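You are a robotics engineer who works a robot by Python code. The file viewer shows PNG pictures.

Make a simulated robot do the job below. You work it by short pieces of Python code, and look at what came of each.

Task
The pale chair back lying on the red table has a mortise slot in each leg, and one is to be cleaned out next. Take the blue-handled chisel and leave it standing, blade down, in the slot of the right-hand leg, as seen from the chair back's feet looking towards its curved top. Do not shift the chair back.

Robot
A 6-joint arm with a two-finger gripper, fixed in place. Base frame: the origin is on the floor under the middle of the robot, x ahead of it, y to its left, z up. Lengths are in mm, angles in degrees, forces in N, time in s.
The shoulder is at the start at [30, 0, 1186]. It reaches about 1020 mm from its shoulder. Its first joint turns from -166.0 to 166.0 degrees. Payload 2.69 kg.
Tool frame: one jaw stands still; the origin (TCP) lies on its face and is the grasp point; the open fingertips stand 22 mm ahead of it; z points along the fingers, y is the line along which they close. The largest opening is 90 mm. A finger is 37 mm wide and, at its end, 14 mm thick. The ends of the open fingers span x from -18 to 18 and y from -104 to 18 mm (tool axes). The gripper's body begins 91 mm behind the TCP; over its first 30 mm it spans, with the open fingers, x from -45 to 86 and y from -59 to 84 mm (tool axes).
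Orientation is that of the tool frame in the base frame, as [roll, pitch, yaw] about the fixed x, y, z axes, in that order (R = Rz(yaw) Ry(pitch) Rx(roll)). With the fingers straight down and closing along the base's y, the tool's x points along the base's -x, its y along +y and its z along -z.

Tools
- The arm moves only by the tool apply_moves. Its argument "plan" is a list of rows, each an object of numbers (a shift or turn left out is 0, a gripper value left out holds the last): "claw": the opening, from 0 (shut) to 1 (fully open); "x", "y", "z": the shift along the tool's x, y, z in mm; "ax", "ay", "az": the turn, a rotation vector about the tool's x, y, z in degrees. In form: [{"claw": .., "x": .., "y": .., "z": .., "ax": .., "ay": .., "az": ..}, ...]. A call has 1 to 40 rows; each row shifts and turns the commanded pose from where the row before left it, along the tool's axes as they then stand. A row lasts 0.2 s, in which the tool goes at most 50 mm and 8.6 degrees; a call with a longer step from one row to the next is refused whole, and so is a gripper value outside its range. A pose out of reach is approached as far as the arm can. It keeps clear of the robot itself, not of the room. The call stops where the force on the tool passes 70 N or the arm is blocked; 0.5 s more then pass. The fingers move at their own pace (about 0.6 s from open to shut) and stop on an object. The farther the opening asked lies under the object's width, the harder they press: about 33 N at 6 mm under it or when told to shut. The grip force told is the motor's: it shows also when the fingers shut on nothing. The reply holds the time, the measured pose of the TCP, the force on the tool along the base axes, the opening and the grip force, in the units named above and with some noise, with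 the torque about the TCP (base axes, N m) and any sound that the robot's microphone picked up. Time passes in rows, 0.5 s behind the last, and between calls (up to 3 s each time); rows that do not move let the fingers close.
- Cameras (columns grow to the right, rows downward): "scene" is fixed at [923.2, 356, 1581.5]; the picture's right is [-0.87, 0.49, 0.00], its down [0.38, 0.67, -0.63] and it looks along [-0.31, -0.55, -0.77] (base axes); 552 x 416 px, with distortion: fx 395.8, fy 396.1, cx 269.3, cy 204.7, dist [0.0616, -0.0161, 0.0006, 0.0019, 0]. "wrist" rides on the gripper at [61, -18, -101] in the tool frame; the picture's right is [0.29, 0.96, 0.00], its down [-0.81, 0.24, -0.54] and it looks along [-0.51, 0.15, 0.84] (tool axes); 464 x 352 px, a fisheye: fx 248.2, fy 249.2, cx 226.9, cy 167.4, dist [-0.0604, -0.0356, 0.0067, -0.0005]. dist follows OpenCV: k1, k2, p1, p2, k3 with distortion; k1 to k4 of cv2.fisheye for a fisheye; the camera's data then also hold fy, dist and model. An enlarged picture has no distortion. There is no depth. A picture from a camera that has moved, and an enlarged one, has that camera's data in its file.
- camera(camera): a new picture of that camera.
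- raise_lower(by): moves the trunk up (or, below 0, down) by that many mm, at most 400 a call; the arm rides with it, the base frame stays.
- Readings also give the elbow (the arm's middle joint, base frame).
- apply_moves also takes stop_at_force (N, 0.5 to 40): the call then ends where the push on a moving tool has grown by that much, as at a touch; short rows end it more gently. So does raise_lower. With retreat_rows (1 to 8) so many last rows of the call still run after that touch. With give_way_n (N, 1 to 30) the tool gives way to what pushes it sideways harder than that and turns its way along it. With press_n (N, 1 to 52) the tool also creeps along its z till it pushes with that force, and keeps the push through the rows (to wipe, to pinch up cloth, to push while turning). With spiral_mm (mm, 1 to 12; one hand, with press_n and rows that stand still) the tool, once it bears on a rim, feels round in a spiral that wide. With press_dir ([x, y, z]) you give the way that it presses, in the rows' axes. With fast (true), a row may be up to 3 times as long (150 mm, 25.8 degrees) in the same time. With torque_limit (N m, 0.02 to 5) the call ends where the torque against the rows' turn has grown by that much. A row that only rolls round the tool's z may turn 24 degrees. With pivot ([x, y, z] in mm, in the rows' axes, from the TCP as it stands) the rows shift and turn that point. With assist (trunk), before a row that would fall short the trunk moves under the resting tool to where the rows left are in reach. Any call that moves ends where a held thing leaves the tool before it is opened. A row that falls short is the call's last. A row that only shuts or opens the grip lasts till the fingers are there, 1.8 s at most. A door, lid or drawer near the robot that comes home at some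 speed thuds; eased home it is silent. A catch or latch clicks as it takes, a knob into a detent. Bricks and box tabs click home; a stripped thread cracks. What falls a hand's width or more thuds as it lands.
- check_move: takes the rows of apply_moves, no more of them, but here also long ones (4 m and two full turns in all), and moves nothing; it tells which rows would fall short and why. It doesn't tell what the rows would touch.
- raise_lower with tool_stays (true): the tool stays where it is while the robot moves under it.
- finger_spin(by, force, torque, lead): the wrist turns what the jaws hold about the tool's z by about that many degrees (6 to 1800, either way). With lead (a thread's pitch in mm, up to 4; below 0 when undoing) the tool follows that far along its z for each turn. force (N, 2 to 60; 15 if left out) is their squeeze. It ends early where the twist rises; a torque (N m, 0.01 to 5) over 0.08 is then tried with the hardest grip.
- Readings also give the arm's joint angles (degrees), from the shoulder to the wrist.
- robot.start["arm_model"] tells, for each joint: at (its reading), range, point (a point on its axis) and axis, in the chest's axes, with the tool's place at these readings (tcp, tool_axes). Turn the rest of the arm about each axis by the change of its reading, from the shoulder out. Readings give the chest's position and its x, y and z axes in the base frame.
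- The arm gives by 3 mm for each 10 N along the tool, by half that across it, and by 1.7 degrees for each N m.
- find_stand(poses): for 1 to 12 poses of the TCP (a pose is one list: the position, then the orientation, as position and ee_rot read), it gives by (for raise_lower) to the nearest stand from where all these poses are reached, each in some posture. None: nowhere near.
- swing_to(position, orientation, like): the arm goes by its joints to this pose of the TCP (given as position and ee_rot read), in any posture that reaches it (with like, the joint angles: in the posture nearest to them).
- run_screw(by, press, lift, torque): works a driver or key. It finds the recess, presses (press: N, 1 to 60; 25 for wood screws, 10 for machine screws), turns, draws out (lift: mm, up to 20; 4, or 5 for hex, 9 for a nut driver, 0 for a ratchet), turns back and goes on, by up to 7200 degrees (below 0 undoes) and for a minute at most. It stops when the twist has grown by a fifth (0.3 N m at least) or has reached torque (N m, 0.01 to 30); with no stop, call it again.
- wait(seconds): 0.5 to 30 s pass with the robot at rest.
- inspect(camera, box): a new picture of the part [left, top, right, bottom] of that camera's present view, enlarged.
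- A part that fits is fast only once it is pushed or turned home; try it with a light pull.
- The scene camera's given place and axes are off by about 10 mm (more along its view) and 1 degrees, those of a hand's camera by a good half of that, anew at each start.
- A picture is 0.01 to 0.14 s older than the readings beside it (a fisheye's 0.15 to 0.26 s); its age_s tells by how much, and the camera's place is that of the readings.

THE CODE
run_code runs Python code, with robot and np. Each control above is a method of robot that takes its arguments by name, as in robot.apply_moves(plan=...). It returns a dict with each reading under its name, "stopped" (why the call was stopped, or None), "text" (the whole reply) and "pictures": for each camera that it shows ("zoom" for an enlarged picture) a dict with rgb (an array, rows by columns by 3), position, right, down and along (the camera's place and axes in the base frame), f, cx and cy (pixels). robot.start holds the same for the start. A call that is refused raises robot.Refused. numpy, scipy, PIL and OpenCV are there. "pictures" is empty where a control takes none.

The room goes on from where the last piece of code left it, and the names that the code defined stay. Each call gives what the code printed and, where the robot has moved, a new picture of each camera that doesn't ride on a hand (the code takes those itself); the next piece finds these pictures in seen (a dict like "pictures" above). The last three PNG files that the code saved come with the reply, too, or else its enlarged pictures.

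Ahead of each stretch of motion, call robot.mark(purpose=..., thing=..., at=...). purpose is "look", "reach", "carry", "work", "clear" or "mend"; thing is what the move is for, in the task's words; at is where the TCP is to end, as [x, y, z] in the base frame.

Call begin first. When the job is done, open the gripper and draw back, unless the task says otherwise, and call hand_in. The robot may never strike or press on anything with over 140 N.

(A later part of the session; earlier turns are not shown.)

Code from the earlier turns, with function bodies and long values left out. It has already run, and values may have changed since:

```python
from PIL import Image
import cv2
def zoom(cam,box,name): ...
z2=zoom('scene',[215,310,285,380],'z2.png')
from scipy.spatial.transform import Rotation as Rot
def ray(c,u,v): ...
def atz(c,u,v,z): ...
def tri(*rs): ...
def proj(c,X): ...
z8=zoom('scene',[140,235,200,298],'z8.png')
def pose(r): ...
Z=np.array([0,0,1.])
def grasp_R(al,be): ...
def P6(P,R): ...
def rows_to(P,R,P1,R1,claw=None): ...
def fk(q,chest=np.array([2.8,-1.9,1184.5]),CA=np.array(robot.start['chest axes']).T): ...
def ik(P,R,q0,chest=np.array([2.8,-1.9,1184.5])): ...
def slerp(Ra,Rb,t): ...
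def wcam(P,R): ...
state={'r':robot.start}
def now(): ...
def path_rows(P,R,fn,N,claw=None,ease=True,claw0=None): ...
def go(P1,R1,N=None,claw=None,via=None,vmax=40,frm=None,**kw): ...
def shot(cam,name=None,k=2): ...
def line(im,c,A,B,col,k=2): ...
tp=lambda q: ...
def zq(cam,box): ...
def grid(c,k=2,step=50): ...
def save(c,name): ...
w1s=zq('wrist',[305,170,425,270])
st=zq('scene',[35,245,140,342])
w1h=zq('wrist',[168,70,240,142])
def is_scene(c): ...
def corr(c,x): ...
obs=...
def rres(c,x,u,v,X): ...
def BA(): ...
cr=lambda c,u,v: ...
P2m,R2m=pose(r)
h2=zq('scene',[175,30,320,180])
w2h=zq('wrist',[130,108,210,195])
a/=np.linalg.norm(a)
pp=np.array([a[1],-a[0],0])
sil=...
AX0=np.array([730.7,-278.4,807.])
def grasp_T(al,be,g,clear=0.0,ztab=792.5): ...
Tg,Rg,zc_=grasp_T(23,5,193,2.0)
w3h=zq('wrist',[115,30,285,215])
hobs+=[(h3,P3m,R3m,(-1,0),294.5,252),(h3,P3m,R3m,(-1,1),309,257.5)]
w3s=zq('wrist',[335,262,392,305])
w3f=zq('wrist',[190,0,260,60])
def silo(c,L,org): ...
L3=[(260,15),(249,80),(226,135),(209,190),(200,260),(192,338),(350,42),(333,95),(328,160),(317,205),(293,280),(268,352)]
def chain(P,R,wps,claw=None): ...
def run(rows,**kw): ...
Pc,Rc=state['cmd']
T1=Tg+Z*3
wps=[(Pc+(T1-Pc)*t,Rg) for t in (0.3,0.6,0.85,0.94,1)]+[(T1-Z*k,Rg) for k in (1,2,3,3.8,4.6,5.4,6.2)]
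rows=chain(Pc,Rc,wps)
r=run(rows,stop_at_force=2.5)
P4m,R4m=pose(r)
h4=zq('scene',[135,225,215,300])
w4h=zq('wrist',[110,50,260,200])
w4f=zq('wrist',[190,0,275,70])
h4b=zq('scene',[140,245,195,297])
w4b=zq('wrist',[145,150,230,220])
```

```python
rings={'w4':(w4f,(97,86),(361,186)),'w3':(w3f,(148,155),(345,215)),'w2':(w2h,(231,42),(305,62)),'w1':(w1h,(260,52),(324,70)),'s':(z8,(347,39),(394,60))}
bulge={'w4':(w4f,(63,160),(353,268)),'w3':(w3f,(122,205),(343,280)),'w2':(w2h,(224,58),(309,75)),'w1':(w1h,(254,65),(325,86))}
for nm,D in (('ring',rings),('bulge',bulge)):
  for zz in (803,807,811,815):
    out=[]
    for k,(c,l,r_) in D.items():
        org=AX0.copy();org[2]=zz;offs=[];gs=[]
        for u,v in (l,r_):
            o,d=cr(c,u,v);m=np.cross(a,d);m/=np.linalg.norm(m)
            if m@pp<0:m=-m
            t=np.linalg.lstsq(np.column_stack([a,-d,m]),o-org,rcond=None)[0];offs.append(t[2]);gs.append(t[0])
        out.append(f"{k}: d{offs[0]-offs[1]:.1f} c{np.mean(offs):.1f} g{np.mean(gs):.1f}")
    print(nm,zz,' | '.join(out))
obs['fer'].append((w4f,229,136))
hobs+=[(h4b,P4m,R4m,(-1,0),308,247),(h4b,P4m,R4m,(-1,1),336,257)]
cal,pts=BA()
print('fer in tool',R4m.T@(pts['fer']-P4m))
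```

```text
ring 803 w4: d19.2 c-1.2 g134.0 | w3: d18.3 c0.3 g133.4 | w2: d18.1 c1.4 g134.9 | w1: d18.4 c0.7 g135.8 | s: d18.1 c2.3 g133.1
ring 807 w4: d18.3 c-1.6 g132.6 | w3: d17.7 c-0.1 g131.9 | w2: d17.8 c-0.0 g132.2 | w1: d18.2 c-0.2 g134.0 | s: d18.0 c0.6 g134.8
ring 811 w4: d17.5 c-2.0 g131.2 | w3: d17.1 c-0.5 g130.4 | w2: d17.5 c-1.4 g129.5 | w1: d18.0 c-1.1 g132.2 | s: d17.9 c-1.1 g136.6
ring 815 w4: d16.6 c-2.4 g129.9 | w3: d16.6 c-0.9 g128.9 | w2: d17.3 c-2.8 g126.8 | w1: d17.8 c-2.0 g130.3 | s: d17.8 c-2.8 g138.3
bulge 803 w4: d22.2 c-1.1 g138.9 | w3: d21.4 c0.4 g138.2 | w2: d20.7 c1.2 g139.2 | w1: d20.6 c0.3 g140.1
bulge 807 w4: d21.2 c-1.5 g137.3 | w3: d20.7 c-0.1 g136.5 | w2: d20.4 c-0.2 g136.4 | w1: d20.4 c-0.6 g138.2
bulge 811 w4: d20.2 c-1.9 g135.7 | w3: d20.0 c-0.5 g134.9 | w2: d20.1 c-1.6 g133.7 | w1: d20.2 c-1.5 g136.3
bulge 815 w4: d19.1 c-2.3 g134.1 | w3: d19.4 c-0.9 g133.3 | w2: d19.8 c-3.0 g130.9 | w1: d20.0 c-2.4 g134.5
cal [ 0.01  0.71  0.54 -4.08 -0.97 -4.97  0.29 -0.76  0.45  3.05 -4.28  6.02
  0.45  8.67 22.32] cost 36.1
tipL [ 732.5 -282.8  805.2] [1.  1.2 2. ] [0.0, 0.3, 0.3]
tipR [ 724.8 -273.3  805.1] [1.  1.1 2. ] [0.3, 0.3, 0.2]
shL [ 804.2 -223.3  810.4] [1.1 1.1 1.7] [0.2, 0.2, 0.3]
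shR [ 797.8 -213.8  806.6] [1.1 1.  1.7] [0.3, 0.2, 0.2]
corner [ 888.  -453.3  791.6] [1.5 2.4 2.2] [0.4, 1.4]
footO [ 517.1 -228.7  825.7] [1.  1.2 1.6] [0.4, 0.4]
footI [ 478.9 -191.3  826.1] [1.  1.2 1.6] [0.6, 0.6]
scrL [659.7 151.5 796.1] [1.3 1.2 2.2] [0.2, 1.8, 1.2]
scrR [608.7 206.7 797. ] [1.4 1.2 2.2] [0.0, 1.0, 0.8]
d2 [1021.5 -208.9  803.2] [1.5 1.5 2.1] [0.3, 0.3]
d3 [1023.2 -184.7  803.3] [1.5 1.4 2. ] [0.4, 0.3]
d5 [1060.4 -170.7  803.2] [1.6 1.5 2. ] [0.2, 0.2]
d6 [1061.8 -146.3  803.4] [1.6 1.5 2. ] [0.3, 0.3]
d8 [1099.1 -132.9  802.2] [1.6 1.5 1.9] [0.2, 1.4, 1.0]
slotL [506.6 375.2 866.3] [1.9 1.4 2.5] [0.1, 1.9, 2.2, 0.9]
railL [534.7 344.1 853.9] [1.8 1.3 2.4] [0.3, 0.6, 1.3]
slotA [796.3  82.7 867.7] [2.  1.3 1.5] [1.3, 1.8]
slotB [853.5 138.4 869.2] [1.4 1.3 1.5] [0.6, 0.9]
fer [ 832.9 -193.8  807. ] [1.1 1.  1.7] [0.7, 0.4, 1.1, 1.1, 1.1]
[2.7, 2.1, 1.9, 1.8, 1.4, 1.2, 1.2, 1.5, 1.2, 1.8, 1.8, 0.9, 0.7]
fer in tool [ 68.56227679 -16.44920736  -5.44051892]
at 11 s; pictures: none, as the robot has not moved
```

```python
Rg2=grasp_R(24,3.2)
cor=np.array([18.3,0,22]);lowpts=[(18.3,0,22),(18.3,8.5,22),(18.3,14,22)]
T2=P4m+R4m@cor-Rg2@cor-pp*0.3
T2[2]+=min((P4m+R4m@np.array(q))[2] for q in lowpts)-min((T2+Rg2@np.array(q))[2] for q in lowpts)+0.3
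rows=chain(P4m,R4m,[((P4m+T2)/2,slerp(R4m,Rg2,.5)),(T2,Rg2)])
rows[0]['claw']=0.47;rows[1]['claw']=0.42
rows+=[{'claw':0.37},{'claw':0.32},{'claw':0.2},{},{},{}]
c=robot.check_move(plan=rows)['text'];print(c,T2-P4m)
if c.startswith('every'):
    r=run(rows)
    P5m,R5m=pose(r)
    W5=shot('wrist','a.png')
    h5=zq('scene',[135,235,205,300]);save(h5,'b.png')
    w5h=zq('wrist',[120,60,260,215]);save(w5h,'c.png')
```

```text
every row is in reach [ 0.04174953 -0.79900845  0.03102583]
time_s: 14.2
position: [871.8, -137.9, 827.5]
ee_rot: [-176.6, 23.8, -139.3]
force: [-0.8, 0.8, 0.6]
mean force: [-0.03, -0.09, 0.06]
ft_torque: [0.0, -0.03, -0.01]
width: 29.7
gripper_force: 30.9
joint angles: [14.0, 77.6, 0.0, 25.4, 19.8, 61.0, -61.4]
elbow: [421.0, -95.1, 1093.2]
joints allow a turn about the tool's z of: [230.0, -110.0]
trunk travel left (down, up): [-115.0, 425.0]
chest position: [4.2, -0.7, 1045.8]
chest axes: [[1.0, 0.0, -0.0045], [0.0, 1.0, 0.001], [0.0045, -0.001, 1.0]]
at 14 s; pictures: scene, a.png, b.png, c.png
```

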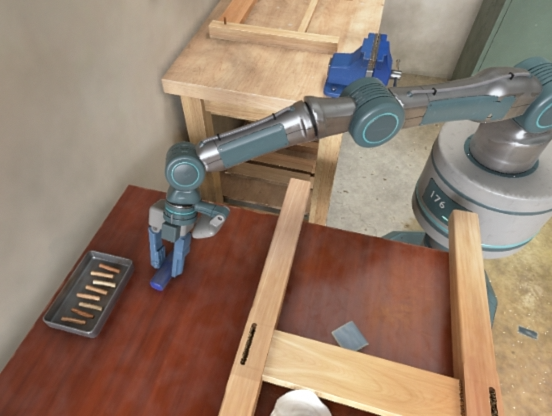

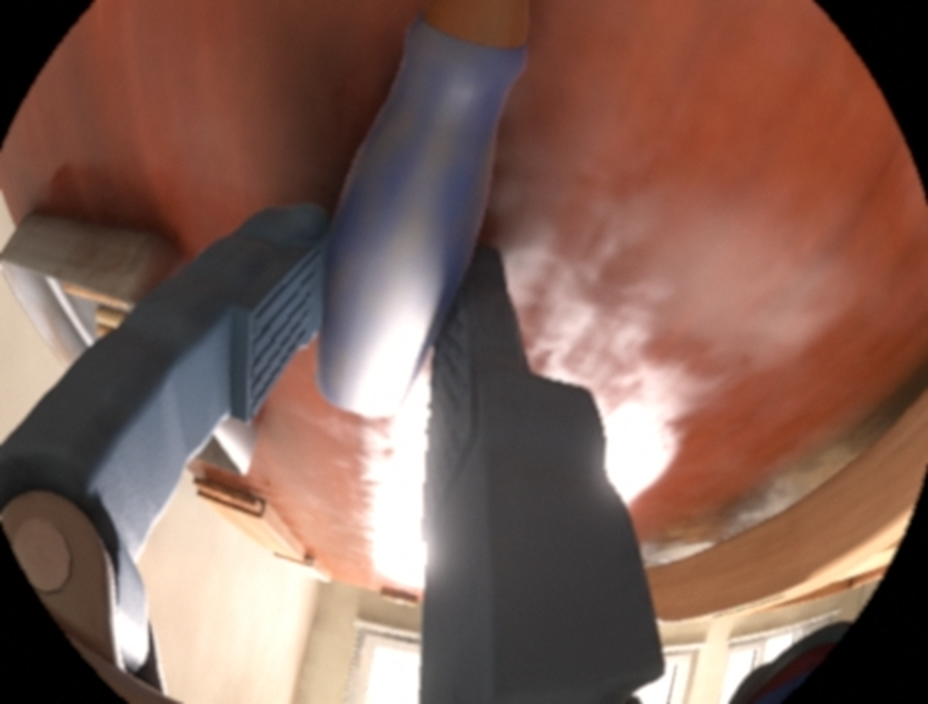

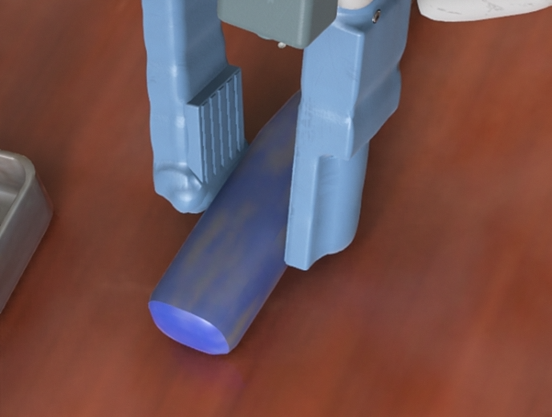

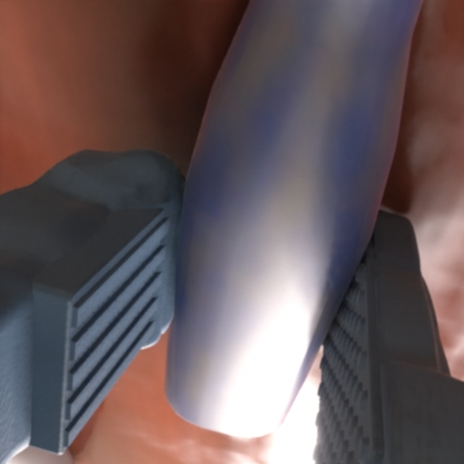

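```python
robot.mark(purpose='carry',thing='blue-handled chisel',at=[829,133,1040])
r=go(P5m+np.array([-6,3,28.]),R5m,N=5)
P6m,R6m=pose(r)
W6=shot('wrist','a.png')
h6=zq('scene',[130,190,235,300]);save(h6,'b.png')
w6h=zq('wrist',[120,60,260,215]);save(np.hstack([w5h['rgb'],w6h['rgb']]),'c.png')
```

```text
time_s: 15.7
position: [864.7, -133.6, 853.5]
ee_rot: [-176.6, 23.8, -139.3]
force: [-0.9, 0.1, -1.9]
ft_torque: [0.01, 0.01, 0.0]
width: 29.7
gripper_force: 30.9
joint angles: [13.9, 72.4, 0.0, 32.1, 20.0, 59.7, -61.7]
elbow: [418.0, -96.5, 1132.8]
joints allow a turn about the tool's z of: [230.0, -110.0]
trunk travel left (down, up): [-115.0, 425.0]
chest position: [4.4, -0.7, 1045.8]
chest axes: [[1.0, 0.0, -0.0047], [0.0, 1.0, 0.001], [0.0047, -0.001, 1.0]]
at 16 s; pictures: scene, a.png, b.png, c.png
```

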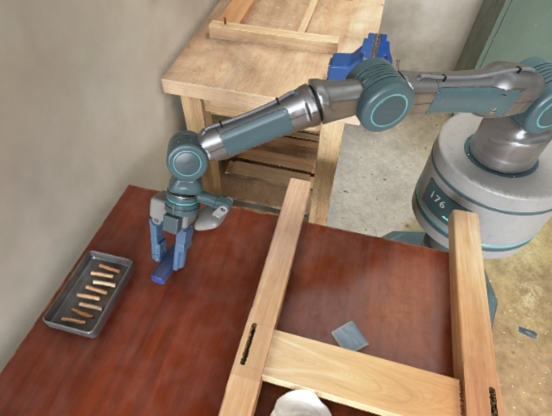

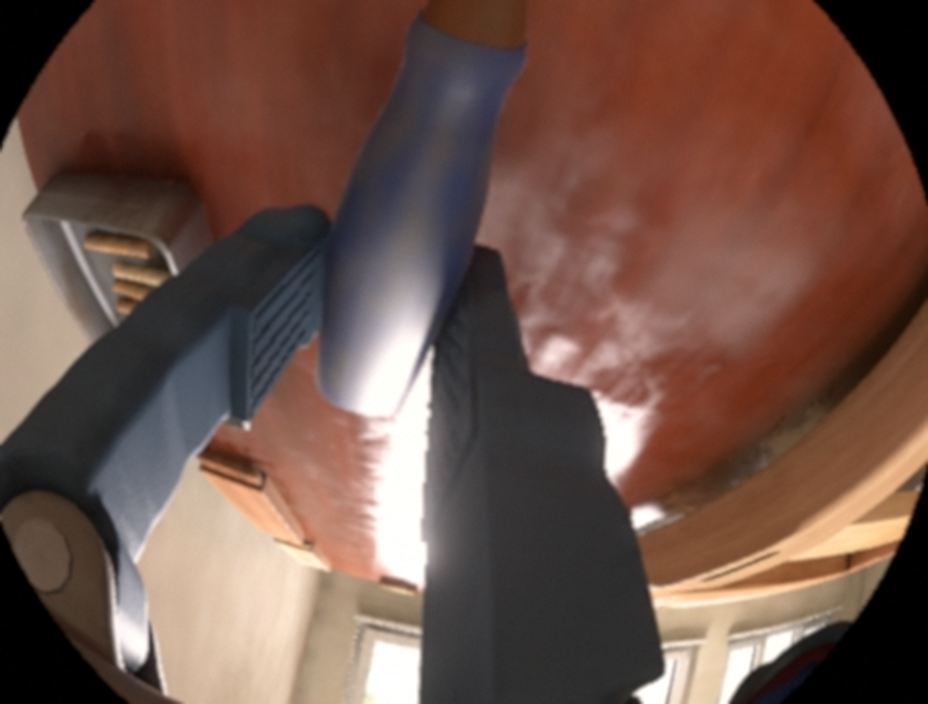

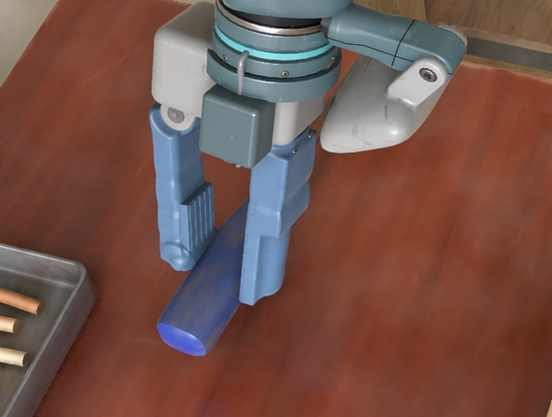

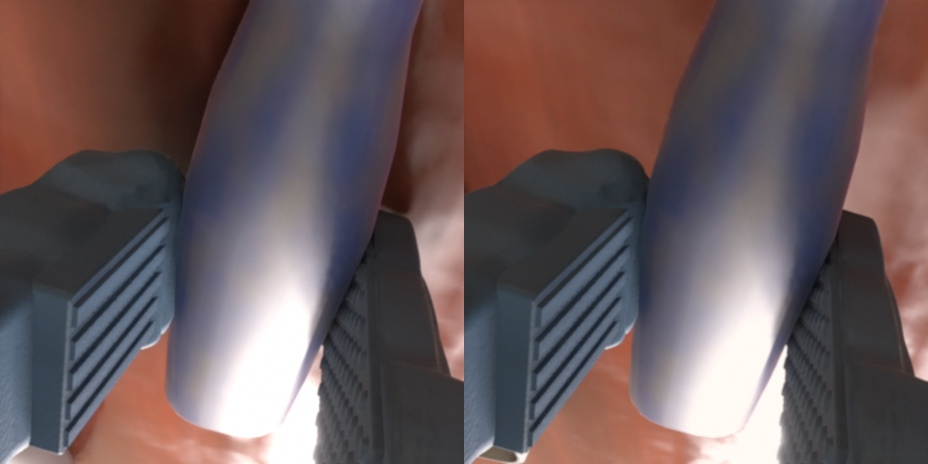

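```python
w6f=zq('wrist',[190,0,275,70]);w6b=zq('wrist',[145,150,230,220])
sA,sB=pts['slotA'],pts['slotB'];s=sB-sA;s[2]=0;s/=np.linalg.norm(s);n=np.array([s[1],-s[0],0]);slot=(sA+sB)/2
sA2=atz(corr(z2,cal),304,76,868.5);sB2=atz(corr(z2,cal),230,328,868.5)
print(slot,s,(sA2+sB2)/2,(sB2-sA2)/np.linalg.norm(sB2-sA2))
s=(sB2-sA2)/np.linalg.norm(sB2-sA2);n=np.array([s[1],-s[0],0]);slot=(sA2+sB2)/2
o,d=cr(w1s,40,247);print('rag ray',[((o+d*t-slot)@n,(o+d*t-slot)@s,(o+d*t)[2]) for t in (560,600,640)])
q2=np.array([17.3,37.4,0,82.6,6.6,42.2,-63.7]);Wc=P2m-238*R2m[:,2]
_,_,jp=fk(q2,np.array([3.2,-.3,1045.4]));ax5=np.cross(jp[5]-jp[4],R2m[:,2]);ax5/=np.linalg.norm(ax5)
X,e=tri((Wc,ax5),cr(h2,318,150));print('wrist half length',np.linalg.norm(X-Wc),e)
tipT=R5m.T@(np.array([729.5,-278,807])-P5m);print('tip in tool',tipT)
cT=R5m.T@(-a);cT[1]=0;cT/=np.linalg.norm(cT);tipT[1]=-15.5
def hand_R(lean=0,leans=0,yaw=0):
    Ct=np.column_stack([cT,[0,1,0],np.cross(cT,[0,1,0])])
    Cf=np.column_stack([-Z,s,np.cross(-Z,s)])
    L=Rot.from_rotvec(np.cross(Z,n)*lean+np.cross(Z,s)*leans,degrees=True).as_matrix()@Rot.from_rotvec(Z*yaw,degrees=True).as_matrix()
    return L@Cf@Ct.T
Rf=hand_R(3);Tf=slot+Z*40-Rf@tipT;print(Tf,Rf.round(2))
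via=np.array([800,-120,1110.])
def fn(t):
    return P6m*(1-t)**2+2*t*(1-t)*via+Tf*t*t,slerp(R6m,Rf,t)
q=np.array(r['joint angles']);chest=np.array(r['chest position'])
for t in np.linspace(0,1,13):
    P,R=fn(t);q,e=ik(P,R,q,chest);tp_=P+R@tipT
    print(P.round(),'tip',tp_.round(),round((tp_-slot)@n),q.round(),round(e,1))
rows=path_rows(P6m,R6m,fn,26)
print(max(np.linalg.norm([r_['x'],r_['y'],r_['z']]) for r_ in rows),max(np.linalg.norm([r_['ax'],r_['ay'],r_['az']]) for r_ in rows))
print(robot.check_move(plan=rows+[rows_to(Tf,Rf,Tf-Z*90,Rf)])['text'])
```

```text
[824.92251097 110.55110016 868.44683806] [0.7165945  0.69749001 0.        ] [824.85525685 111.06988888 868.5       ] [0.70533648 0.70887266 0.        ]
rag ray [(np.float64(-97.86638092543463), np.float64(47.23020474143193), np.float64(890.4163509076905)), (np.float64(-113.23725793607812), np.float64(77.74042314087762), np.float64(869.6109979152081)), (np.float64(-128.6081349467217), np.float64(108.25064154032339), np.float64(848.8056449227257))]
wrist half length 35.34290401828265 [0.5, 0.5]
tip in tool [190.57061745 -17.05341271 -60.74183797]
[ 827.98450827  129.8219519  1108.21366762] [[ 0.25  0.71  0.66]
 [-0.25  0.71 -0.66]
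 [-0.93  0.    0.36]]
[ 865. -134.  854.] tip [ 721. -273.  833.] 197 [ 14.  74.  -0.  30.  20.  61. -61.] 0.0
[ 855. -130.  894.] tip [ 703. -255.  854.] 172 [ 14.  60.  -0.  54.  25.  42. -65.] 0.0
[ 846. -123.  932.] tip [ 690. -234.  871.] 148 [ 13.  51.  -0.  68.  33.  28. -68.] 0.0
[ 838. -112.  966.] tip [ 683. -209.  884.] 125 [ 11.  45.  -0.  79.  46.  16. -77.] 0.0
[832. -98. 996.] tip [ 680. -181.  893.] 104 [   9.   40.   -0.   87.   95.    7. -122.] 0.0
[ 827.  -81. 1022.] tip [ 684. -150.  900.] 84 [   6.   37.   -0.   93.  181.   11. -202.] 0.0
[ 823.  -61. 1045.] tip [ 692. -118.  905.] 67 [   2.   36.   -0.   97.  202.   23. -217.] 0.0
[ 821.  -37. 1065.] tip [705. -83. 907.] 52 [  -2.   36.   -0.   98.  212.   35. -222.] 0.0
[ 820.  -10. 1081.] tip [722. -47. 909.] 39 [  -7.   38.   -0.   98.  220.   47. -223.] 0.0
[ 820.   20. 1093.] tip [744.  -9. 910.] 27 [ -12.   41.   -0.   94.  227.   58. -224.] 0.0
[ 821.   53. 1102.] tip [768.  30. 909.] 17 [ -17.   46.   -0.   88.  233.   68. -225.] 0.0
[ 824.   90. 1107.] tip [796.  70. 909.] 8 [ -21.   52.   -0.   79.  237.   78. -226.] 0.0
[ 828.  130. 1108.] tip [825. 111. 909.] 0 [ -24.   61.   -0.   65.  241.   86. -229.] 0.0
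19.08111249142165 5.75949557134916
would fall short: row 11, 12, 13, 14, 15, 16, 17, 18, 19, 20, 21, 22, 23, 24, 25, 26, 27 (row 11: joint 6 at its end (1 is at the shoulder); short by 7.0 mm and 3.0 degrees; another posture of the arm reaches the last pose; with assist the robot looks for a place from which the rows are in reach)
at 16 s; pictures: scene, 128_zoom.png, 129_zoom.png
```

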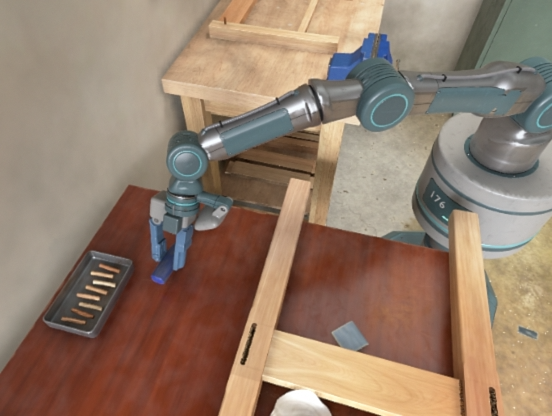

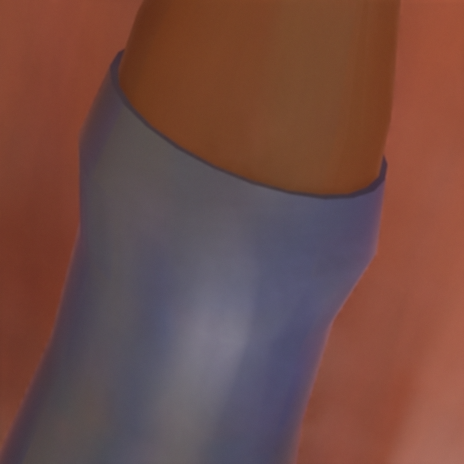

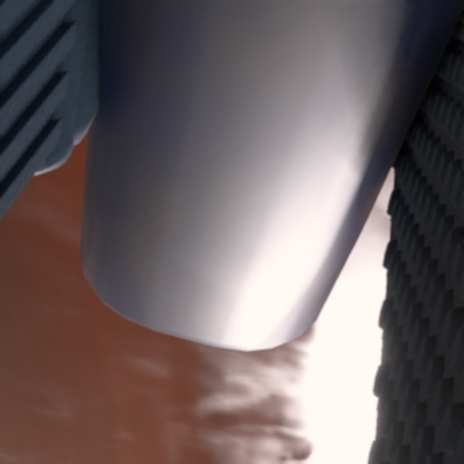

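```python
yaw_tot=np.degrees(np.arctan2(n[1],n[0])-np.arctan2(a[1],a[0]))
Rz=lambda d:Rot.from_rotvec(Z*d,degrees=True).as_matrix()
Rf0=Rz(-yaw_tot)@Rf
via=np.array([830,-105,1040.])
def fn(t):
    return P6m*(1-t)**2+2*t*(1-t)*via+Tf*t*t,Rz(yaw_tot*(1-(1-t)**1.6))@slerp(R6m,Rf0,t**1.35)
q=np.array(r['joint angles'])
for t in np.linspace(0,1,13):
    P,R=fn(t);q,e=ik(P,R,q,chest);tp_=P+R@tipT
    print(P.round(),'tip',tp_.round(),round((tp_-slot)@n),'brk',(P+R@[86,70,-110]).round()[2],q.round(),round(e,1))
rows=path_rows(P6m,R6m,fn,26)
print(max(np.linalg.norm([r_['x'],r_['y'],r_['z']]) for r_ in rows),max(np.linalg.norm([r_['ax'],r_['ay'],r_['az']]) for r_ in rows))
print(robot.check_move(plan=rows+[rows_to(Tf,Rf,Tf-Z*90,Rf)])['text'])
```

```text
[ 865. -134.  854.] tip [ 721. -273.  833.] 197 brk 915.0 [ 14.  74.  -0.  30.  20.  61. -61.] 0.0
[ 859. -127.  884.] tip [ 693. -236.  853.] 152 brk 939.0 [ 13.  64.   0.  46.  21.  49. -53.] 0.0
[ 854. -118.  912.] tip [ 675. -195.  865.] 109 brk 957.0 [ 12.  56.   0.  59.  21.  38. -44.] 0.0
[ 849. -106.  939.] tip [ 665. -151.  873.] 72 brk 972.0 [ 10.  50.   0.  69.  20.  26. -34.] 0.0
[845. -92. 965.] tip [ 665. -107.  878.] 40 brk 982.0 [  7.  45.   0.  77.   9.  14. -15.] 0.0
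[841. -74. 988.] tip [673. -65. 881.] 16 brk 989.0 [  3.  42.   0.  83. -53.   8.  55.] 0.0
[ 838.  -53. 1010.] tip [687. -26. 882.] -1 brk 994.0 [  -1.   40.    0.   87. -101.   17.  110.] 0.0
[ 835.  -30. 1031.] tip [706.   8. 882.] -11 brk 995.0 [  -6.   40.    0.   88. -109.   30.  124.] 0.0
[ 833.   -4. 1050.] tip [728.  37. 883.] -16 brk 995.0 [ -11.   42.    0.   87. -111.   43.  130.] 0.0
[ 831.   25. 1067.] tip [752.  60. 885.] -15 brk 994.0 [ -15.   45.    0.   84. -111.   56.  132.] 0.0
[ 830.   57. 1082.] tip [777.  79. 890.] -12 brk 992.0 [ -19.   50.    0.   79. -112.   68.  133.] 0.0
[ 829.   92. 1096.] tip [801.  96. 897.] -6 brk 990.0 [ -22.   55.    0.   73. -114.   78.  132.] 0.0
[ 828.  130. 1108.] tip [825. 111. 909.] 0 brk 989.0 [ -24.   61.    0.   65. -119.   86.  131.] 0.0
19.249303663042603 6.474034216239213
every row is in reach
at 16 s; pictures: scene
```

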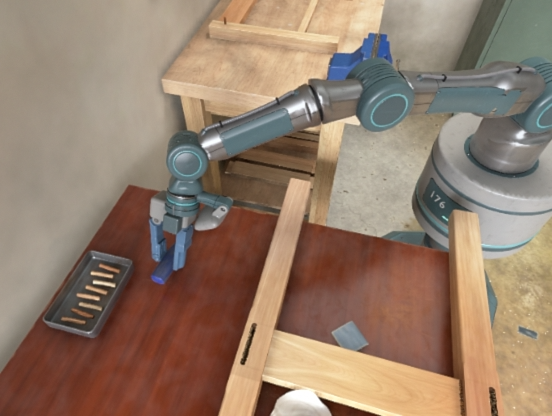

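```python
def mk(via,ye,pe,roll):
    def fn(t):
        R=Rz(yaw_tot*(1-(1-t)**ye))@slerp(R6m,Rf0,t**pe)
        R=Rot.from_rotvec([-roll*np.sin(np.pi*t),0,0],degrees=True).as_matrix()@R
        return P6m*(1-t)**2+2*t*(1-t)*np.array(via)+Tf*t*t,R
    return fn
for prm in [((835,-70,1085),1.4,1.4,15),((835,-70,1085),1.6,1.6,15),((835,-70,1090),1.3,1.3,22),((845,-70,1085),1.8,1.7,10)]:
    fn=mk(*prm);q=np.array(r['joint angles']);Q=[];TP=[]
    for t in np.linspace(0,1,17):
        P,R=fn(t);q,e=ik(P,R,q,chest);Q.append(q);TP.append(P+R@tipT)
    Q=np.array(Q);TP=np.array(TP);rows=path_rows(P6m,R6m,fn,28)
    print(prm,'min j5',Q[:,5].min().round(),'max step',np.abs(np.diff(Q,axis=0)).max(0).round(),'end',Q[-1].round(),'j6max',Q[:,6].max().round())
    print('  tipz',TP[:,2].round(),'\n  n',((TP-slot)@n).round(),'\n  rot',sum(np.linalg.norm([r_['ax'],r_['ay'],r_['az']]) for r_ in rows),max(np.linalg.norm([r_['ax'],r_['ay'],r_['az']]) for r_ in rows))
```

```text
((835, -70, 1085), 1.4, 1.4, 15) min j5 16.0 max step [ 3.  8.  0. 13. 33.  9. 38.] end [ -24.   61.    0.   65. -119.   86.  131.] j6max 131.0
  tipz [833. 861. 881. 895. 904. 909. 910. 909. 907. 905. 903. 901. 901. 901.
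 903. 905. 909.] 
  n [197. 165. 134. 105.  80.  58.  40.  26.  16.   9.   4.   1.  -1.  -1.
  -1.  -1.  -0.] 
  rot 119.32596583219498 6.00519917287414
((835, -70, 1085), 1.6, 1.6, 15) min j5 23.0 max step [ 3.  8.  0. 13. 23.  9. 27.] end [ -24.   61.    0.   65. -119.   86.  131.] j6max 131.0
  tipz [833. 863. 886. 902. 912. 918. 919. 918. 915. 912. 908. 906. 904. 903.
 904. 906. 909.] 
  n [197. 161. 127.  95.  67.  44.  25.  10.  -1.  -8. -12. -13. -13. -11.
  -8.  -4.  -0.] 
  rot 123.55492070073053 5.982342670263641
((835, -70, 1090), 1.3, 1.3, 22) min j5 15.0 max step [ 3.  9.  0. 14. 37. 10. 41.] end [ -24.   61.   -0.   65. -119.   86.  131.] j6max 131.0
  tipz [833. 863. 884. 898. 907. 912. 913. 912. 909. 907. 904. 903. 902. 903.
 904. 906. 909.] 
  n [197. 167. 138. 112.  90.  71.  56.  45.  36.  30.  25.  21.  17.  13.
   9.   5.  -0.] 
  rot 118.00224839311657 5.982019284811489
((845, -70, 1085), 1.8, 1.7, 10) min j5 26.0 max step [ 3.  8.  0. 12. 19.  8. 24.] end [ -24.   61.    0.   65. -119.   86.  131.] j6max 131.0
  tipz [833. 862. 885. 901. 912. 918. 921. 921. 919. 916. 913. 910. 907. 905.
 905. 906. 909.] 
  n [197. 158. 121.  88.  59.  34.  13.  -2. -14. -21. -25. -26. -24. -20.
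 -15.  -8.  -0.] 
  rot 127.82287319206034 5.9191853864653865
at 16 s; pictures: none, as the robot has not moved
```

```python
fn=mk((845,-70,1085),1.8,1.7,10)
rows=path_rows(P6m,R6m,fn,30)
c=robot.check_move(plan=rows)['text'];print(c)
if c.startswith('every'):
    r=run(rows);state['cmd']=(Tf,Rf)
    P7m,R7m=pose(r);print('err',P7m-Tf,Rot.from_matrix(Rf.T@R7m).as_rotvec(degrees=True))
    W7=shot('wrist','a.png')
    h7=zq('scene',[185,305,335,416]);save(h7,'b.png')
    h7b=zq('scene',[215,315,285,385]);save(h7b,'c.png')
    print(proj(corr(h7b,cal),P7m+R7m@tipT))
```

```text
every row is in reach
time_s: 18.4
position: [850.6, -72.9, 991.2]
ee_rot: [-165.5, 39.0, -177.3]
force: [-0.5, 0.0, 0.7]
ft_torque: [0.01, 0.03, 0.01]
width: 15.6
gripper_force: 0.0
joint angles: [1.6, 45.2, 0.0, 71.0, -27.4, 26.6, 21.5]
elbow: [345.0, -9.8, 1305.8]
joints allow a turn about the tool's z of: [150.0, -190.0]
trunk travel left (down, up): [-115.0, 425.0]
chest position: [3.6, 0.3, 1044.6]
chest axes: [[1.0, -0.0001, -0.0037], [0.0001, 1.0, -0.0001], [0.0037, 0.0001, 1.0]]
heard: thud
stopped in row 12: the held thing left the tool; the commanded pose is now the measured one
err [  22.61549173 -202.7219519  -117.01366762] [-36.17765293  64.19023067 -21.24004781]
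[ 407.54481037 -595.25467556]
at 18 s; pictures: scene, a.png, b.png, c.png
```

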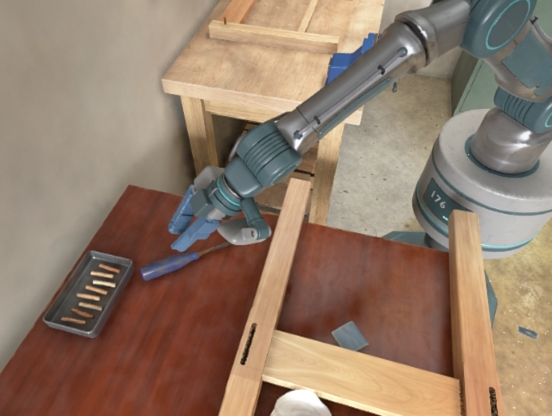

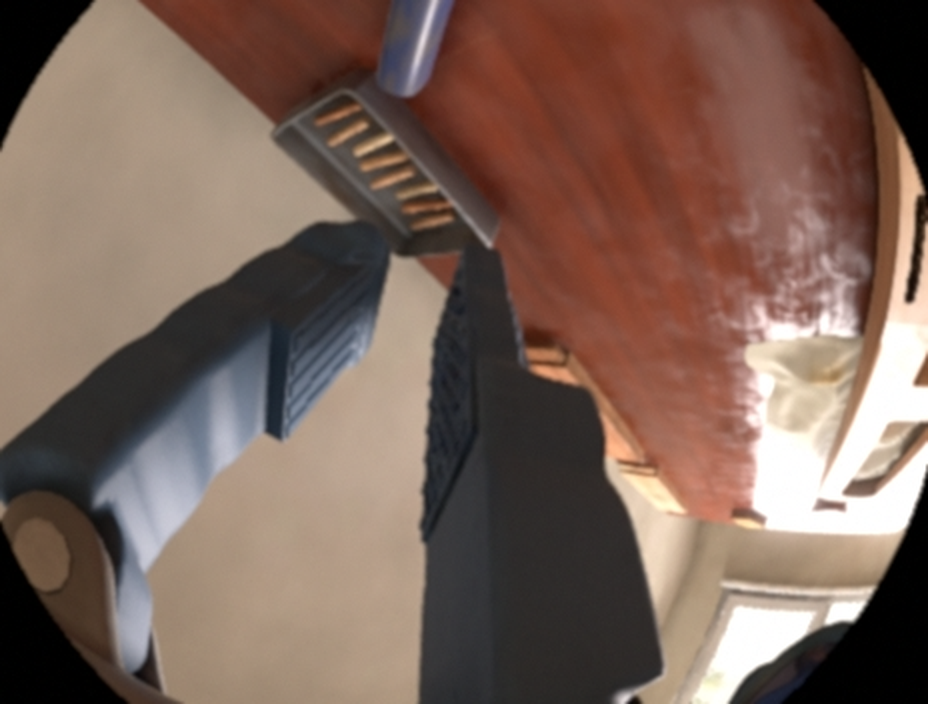

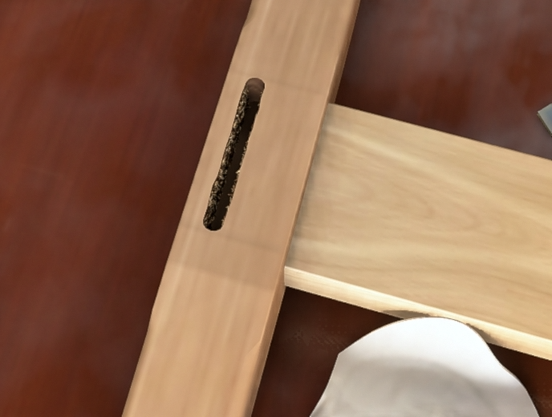

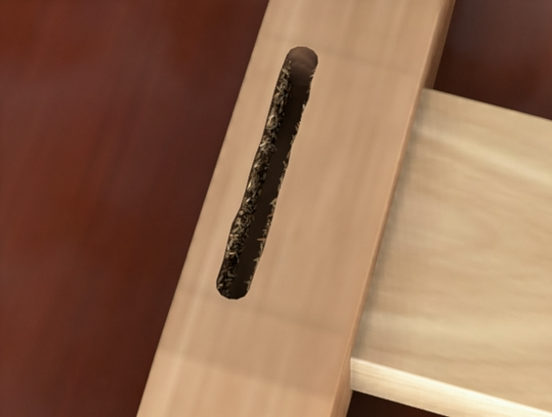

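```python
m1=zq('scene',[125,215,265,300]);save(m1,'a.png')
m2=zq('scene',[132,240,212,292]);save(m2,'b.png')
st2=zq('scene',[35,245,140,342]);sf2=zq('scene',[270,165,330,215]);z2b=zq('scene',[215,310,285,380])
for nm,A_,B_ in (('tray',st,st2),('slot',z2,z2b)):
    g=lambda c:cv2.cvtColor(c['rgb'],cv2.COLOR_RGB2GRAY).astype(np.float32)
    print(nm,cv2.phaseCorrelate(g(A_),g(B_)))
w7h=zq('wrist',[170,0,250,60]);w7s=zq('wrist',[430,85,464,165])
save(np.hstack([w7h['rgb'],w7s['rgb']]),'c.png')
```

```text
tray ((-0.011002054048503851, -0.006971066235223589), 0.8385829127129213)
slot ((-0.007518722430916114, 0.012092338600069752), 0.9363580279880099)
at 18 s; pictures: a.png, b.png, c.png
```

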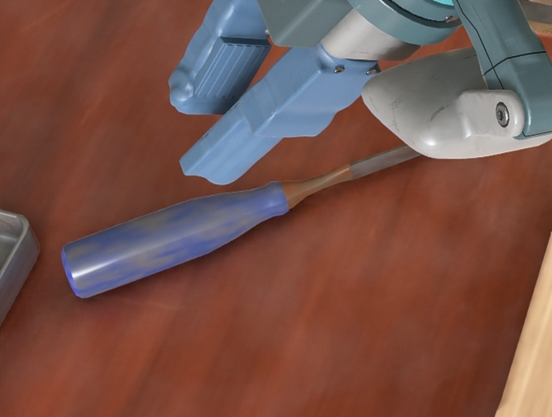

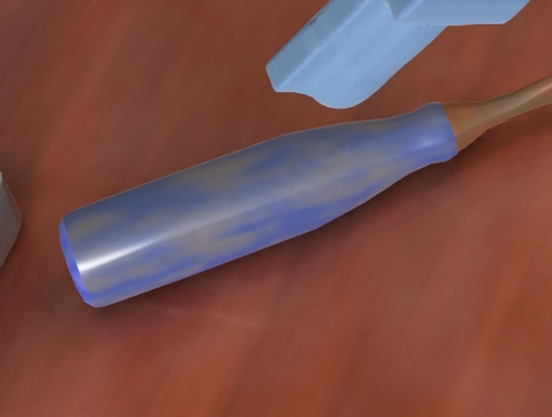

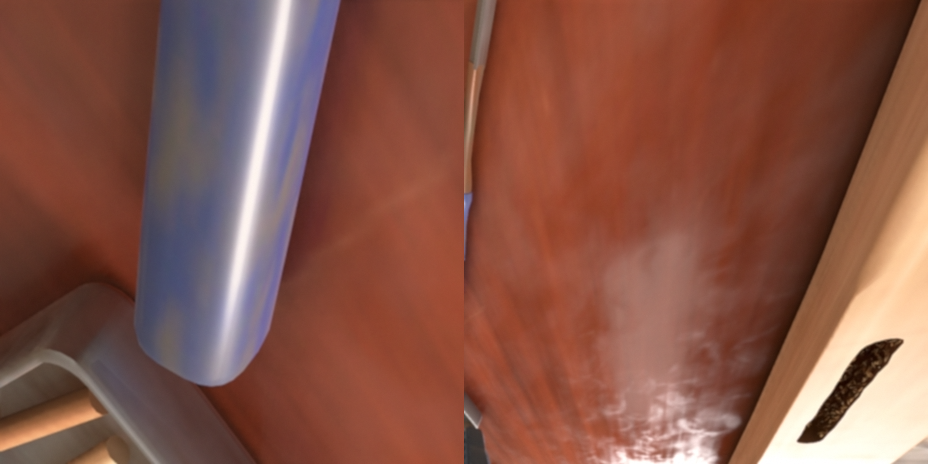

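```python
m3=zq('scene',[190,228,235,266]);save(m3,'a.png')
for zz in (810,814):
    print([atz(corr(m2,cal),u,v,zz).round(1) for u,v in ((450,128),(78,262))],atz(corr(m1,cal),351,171,zz).round(1))
w7t=zq('wrist',[445,92,464,156]);save(w7t,'b.png')
print(tri(cr(z2,302,76),cr(w7s,899-464,339)),tri(cr(z2,228,327),cr(w7s,806-464,443)))
S7=shot('scene');Image.fromarray(S7['rgb'][170:310,110:330]).resize((1100,700),Image.LANCZOS).save('c.png')
```

```text
[array([ 821.4, -146.7,  810. ]), array([ 944. , -160.2,  810. ])] [ 780.8 -142.9  810. ]
[array([ 821.9, -144.1,  814. ]), array([ 944. , -157.6,  814. ])] [ 781.5 -140.3  814. ]
(array([797.4,  85. , 872.7]), [1.2, 1.2]) (array([854.2, 139.2, 873.2]), [1.0, 1.0])
at 18 s; pictures: a.png, b.png, c.png
```

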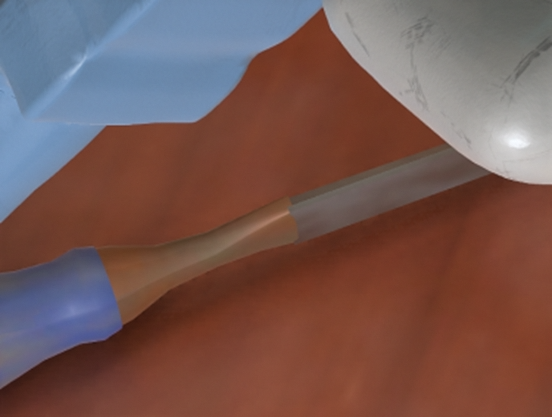

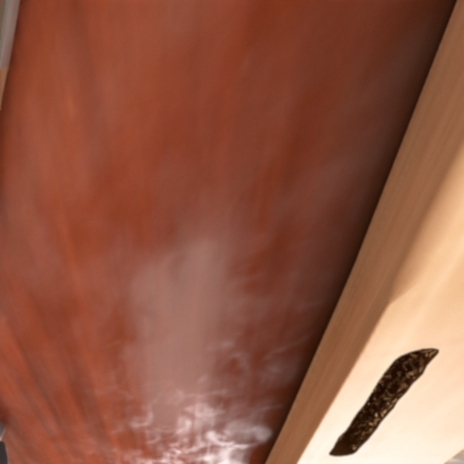

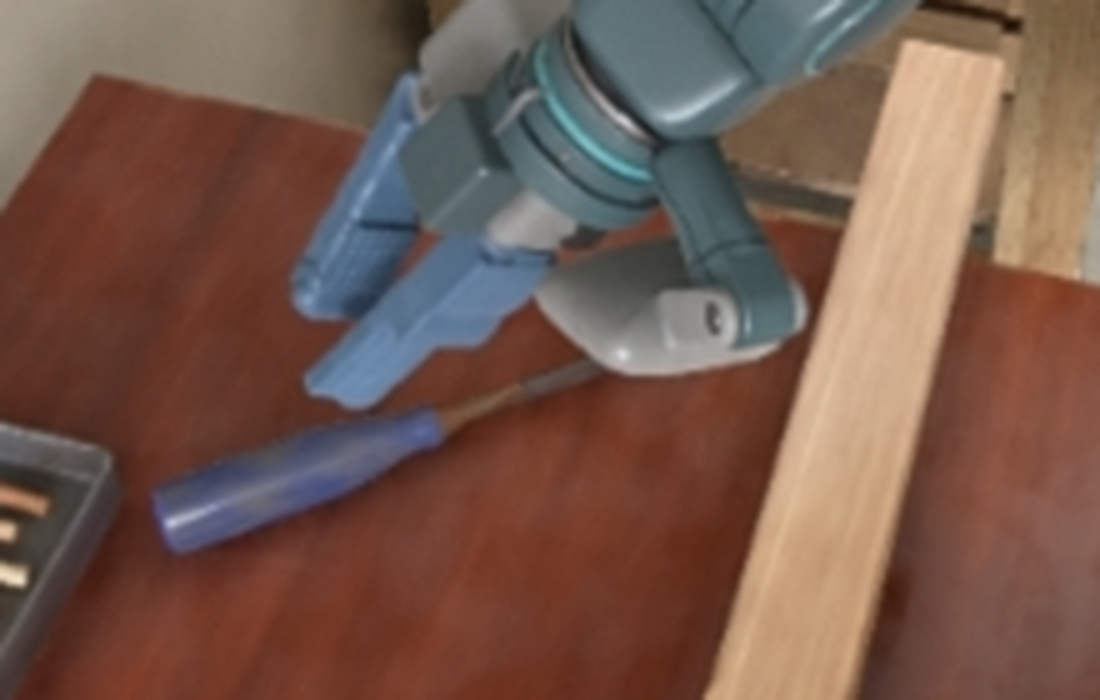

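```python
a_old,pp_old,AX0_old=a.copy(),pp.copy(),AX0.copy()
F=atz(corr(m2,cal),450,128,811);Bt=atz(corr(m2,cal),78,262,811)
a=(Bt-F)/np.linalg.norm(Bt-F);pp=np.array([a[1],-a[0],0]);AX0=F-a*134
print(a,AX0)
print('scene');silo(m2,[(441,102),(456,154),(290,132),(320,228),(200,165),(220,263),(80,209),(110,304)],AX0)
print('blade');silo(m3,[(289,198),(299,241),(440,146),(480,177),(95,247),(122,325)],AX0)
print('wrist');silo(w7h,[(159,5),(338,10),(148,160),(300,190),(135,320),(272,325)],AX0)
for nm,o1,o2 in [('top-x',(198,108),(64,453)),('top+x',(241,68),(72,295)),('bot-x',(206,183),(154,325)),('bot+x',(245,148),(166,212))]:
    X,e=tri(cr(h5,*o1),cr(w5h,*o2));print(nm,(R5m.T@(X-P5m)).round(1),e)
w7f=zq('wrist',[120,100,215,225]);save(w7f,'a.png')
m4=zq('scene',[160,195,220,256]);save(m4,'b.png')
m5=zq('scene',[135,255,170,287]);save(m5,'c.png')
```

```text
[ 0.99397136 -0.10964002  0.        ] [ 688.33330115 -131.36746491  811.        ]
scene
  g 134 off 9.1 normal angle 34
  g 135 off -8.7 normal angle 33
  g 183 off 16.4 normal angle 34
  g 184 off -16.2 normal angle 32
  g 213 off 16.1 normal angle 34
  g 216 off -15.8 normal angle 32
  g 252 off 15.7 normal angle 34
  g 252 off -16.0 normal angle 32
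blade
  g 93 off 5.0 normal angle 34
  g 94 off -4.3 normal angle 33
  g 59 off 4.5 normal angle 34
  g 53 off -4.6 normal angle 33
  g 134 off 9.0 normal angle 34
  g 134 off -8.2 normal angle 33
wrist
  g 192 off 19.0 normal angle 23
  g 186 off -12.2 normal angle 15
  g 221 off 19.6 normal angle 23
  g 220 off -11.3 normal angle 15
  g 259 off 20.8 normal angle 23
  g 253 off -10.6 normal angle 15
top-x [-12.  -39.4 -21.3] [1.2, 1.2]
top+x [ 15.7 -39.5 -21. ] [1.0, 1.0]
bot-x [ -8.9 -35.4  11.3] [1.6, 1.6]
bot+x [ 14.8 -35.3  11.3] [0.7, 0.7]
at 18 s; pictures: a.png, b.png, c.png
```

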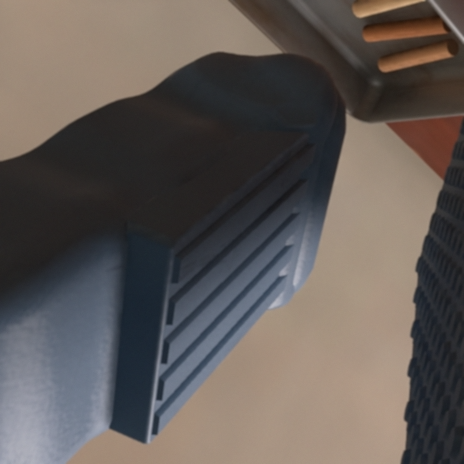

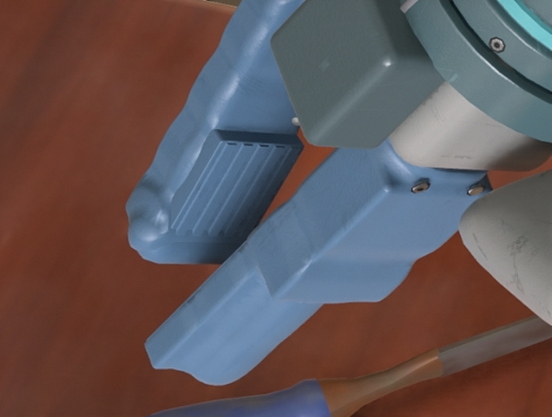

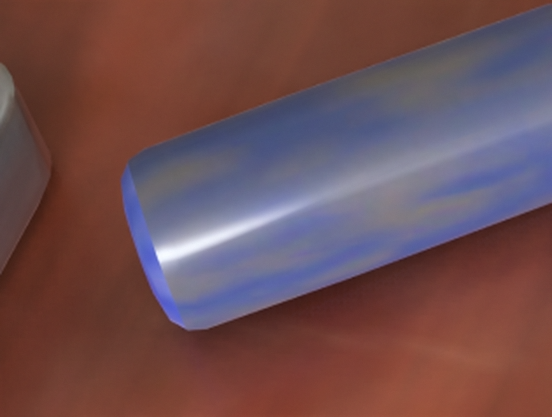

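```python
F=atz(corr(m2,cal),450,128,814.5);Bt=atz(corr(m2,cal),78,262,814.5)
a=(Bt-F)/np.linalg.norm(Bt-F);pp=np.array([a[1],-a[0],0]);AX0=F-a*134
ZT=798.8
def grasp2(al,be,g,hw=13.3,clear=1.5):
    R=grasp_R(al,be)
    for zc_ in np.arange(0,20,0.1):
        T=AX0+a*g-R@np.array([0,-hw-clear,zc_])
        if min((T+R@np.array(q))[2] for q in lowpts)>=ZT+0.2:return T,R,zc_
for al,g in ((18,196),(19,198),(20,199),(21,200)):
    T,R,zc_=grasp2(al,-2,g);Wc=T-238*R[:,2]
    print(al,g,T.round(1),zc_,np.hypot(Wc[0]-31,Wc[1]).round(1),robot.check_move(plan=[rows_to(P7m,R7m,T-R[:,2]*60,R),rows_to(T-R[:,2]*60,R,T,R)])['text'][:90])
Tg,Rg,zc_=grasp2(20,-2,199)
Tpre=Tg-Rg[:,2]*55
robot.mark(purpose='mend',thing='blue-handled chisel',at=[float(v) for v in Tg])
r=go(Tpre,Rg,claw=0.5,via=(P7m+Tpre)/2+np.array([0,-20,20]),N=8)
P8m,R8m=pose(r);print('err',P8m-Tpre)
W8=shot('wrist','a.png')
h8=zq('scene',[130,205,270,300]);save(h8,'b.png')
w8h=zq('wrist',[130,0,300,200]);save(w8h,'c.png')
```

```text
18 196 [ 881.8 -135.9  825.6] 11.100000000000001 788.6 would fall short: row 2 (row 2: the arm is stretched; short by 13.0 mm and 0.0 degrees; no
19 198 [ 883.5 -136.1  825.8] 11.4 786.4 would fall short: row 2 (row 2: the arm is stretched; short by 5.0 mm and 0.0 degrees; ano
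20 199 [ 884.2 -136.2  826. ] 11.700000000000001 783.2 every row is in reach
21 200 [ 884.9 -136.2  826.1] 11.9 780.0 every row is in reach
time_s: 21.1
position: [867.3, -132.7, 879.0]
ee_rot: [178.1, 19.9, 172.7]
force: [-0.1, -0.7, -0.3]
ft_torque: [0.02, 0.01, 0.02]
width: 44.7
gripper_force: 0.1
joint angles: [9.8, 67.6, 0.0, 37.5, 3.4, 54.9, -4.5]
elbow: [414.4, -67.6, 1162.8]
joints allow a turn about the tool's z of: [170.0, -160.0]
trunk travel left (down, up): [-115.0, 425.0]
chest position: [5.0, -1.0, 1045.9]
chest axes: [[1.0, 0.0, -0.0046], [0.0, 1.0, 0.0007], [0.0046, -0.0007, 1.0]]
err [1.9791809  3.1892392  1.34417108]
at 21 s; pictures: scene, a.png, b.png, c.png
```

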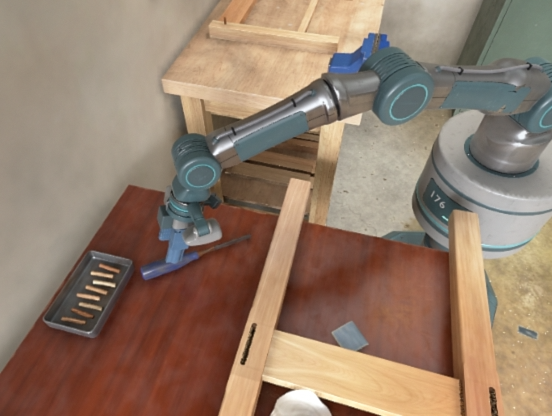

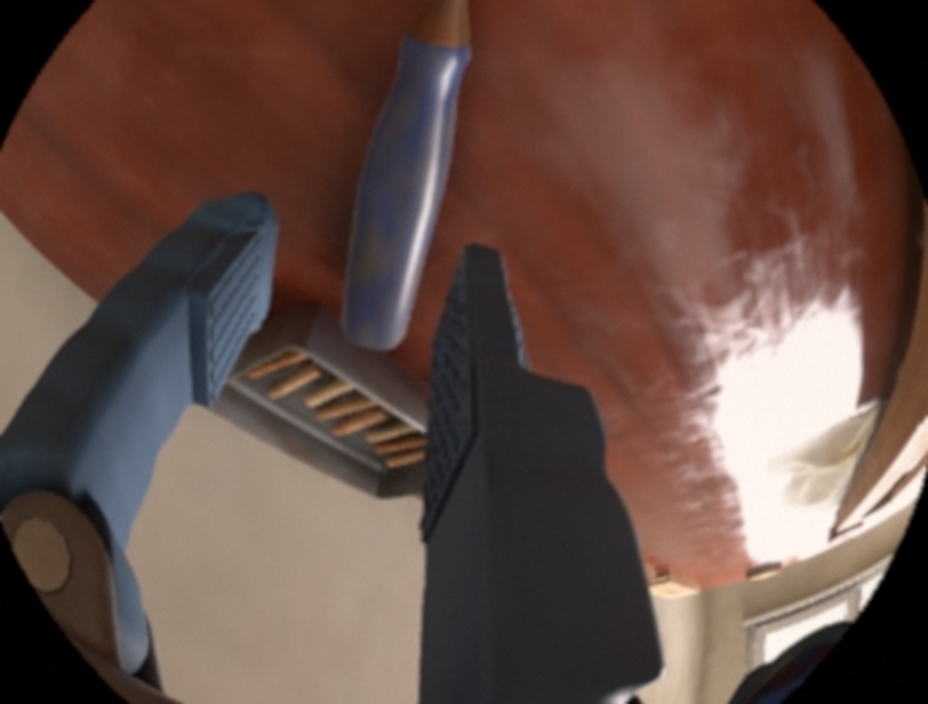

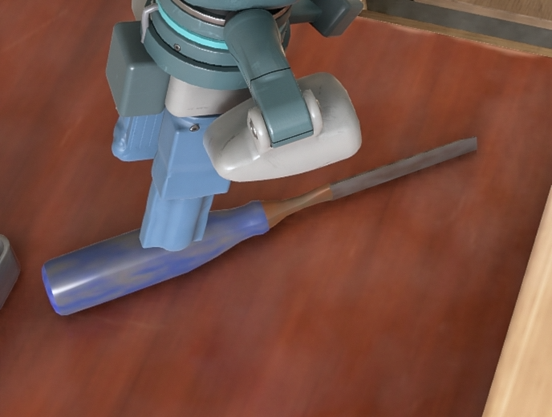

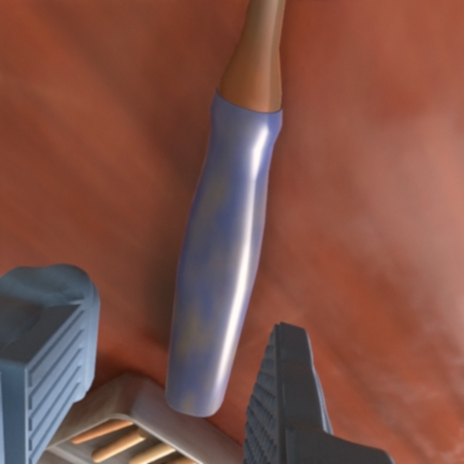

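```python
rr=[robot.camera(camera='scene') for _ in range(3)];print([ (x.get('position'),x.get('ee_rot')) for x in rr])
silo(w8h,[(216,93),(282,110),(209,145),(272,160),(182,245),(259,262),(172,320),(240,330),(167,398),(222,402),(248,5),(285,5)],AX0)
m6=zq('scene',[205,225,260,262]);save(m6,'a.png')
w8e=zq('wrist',[445,80,464,130]);save(w8e,'b.png')
h8b=zq('scene',[150,235,205,280]);save(h8b,'c.png')
print([proj(corr(h8b,cal),P8m+R8m@np.array(q)).round(1) for q in ((-18.3,0.4,22.3),(-18.3,8.6,22.3),(18.3,8.6,22.3))])
```

```text
[(None, None), (None, None), (None, None)]
  g 129 off 12.4 normal angle 5
  g 128 off -4.7 normal angle -3
  g 141 off 12.2 normal angle 5
  g 140 off -5.5 normal angle -3
  g 173 off 16.1 normal angle 7
  g 173 off -10.0 normal angle -5
  g 207 off 16.5 normal angle 7
  g 205 off -10.3 normal angle -5
  g 258 off 14.4 normal angle 6
  g 253 off -11.7 normal angle -6
  g 110 off 8.3 normal angle 3
  g 108 off 0.4 normal angle 0
[array([161.7, 222.9]), array([170.6, 250.9]), array([328. , 228.8])]
at 21 s; pictures: a.png, b.png, c.png
```

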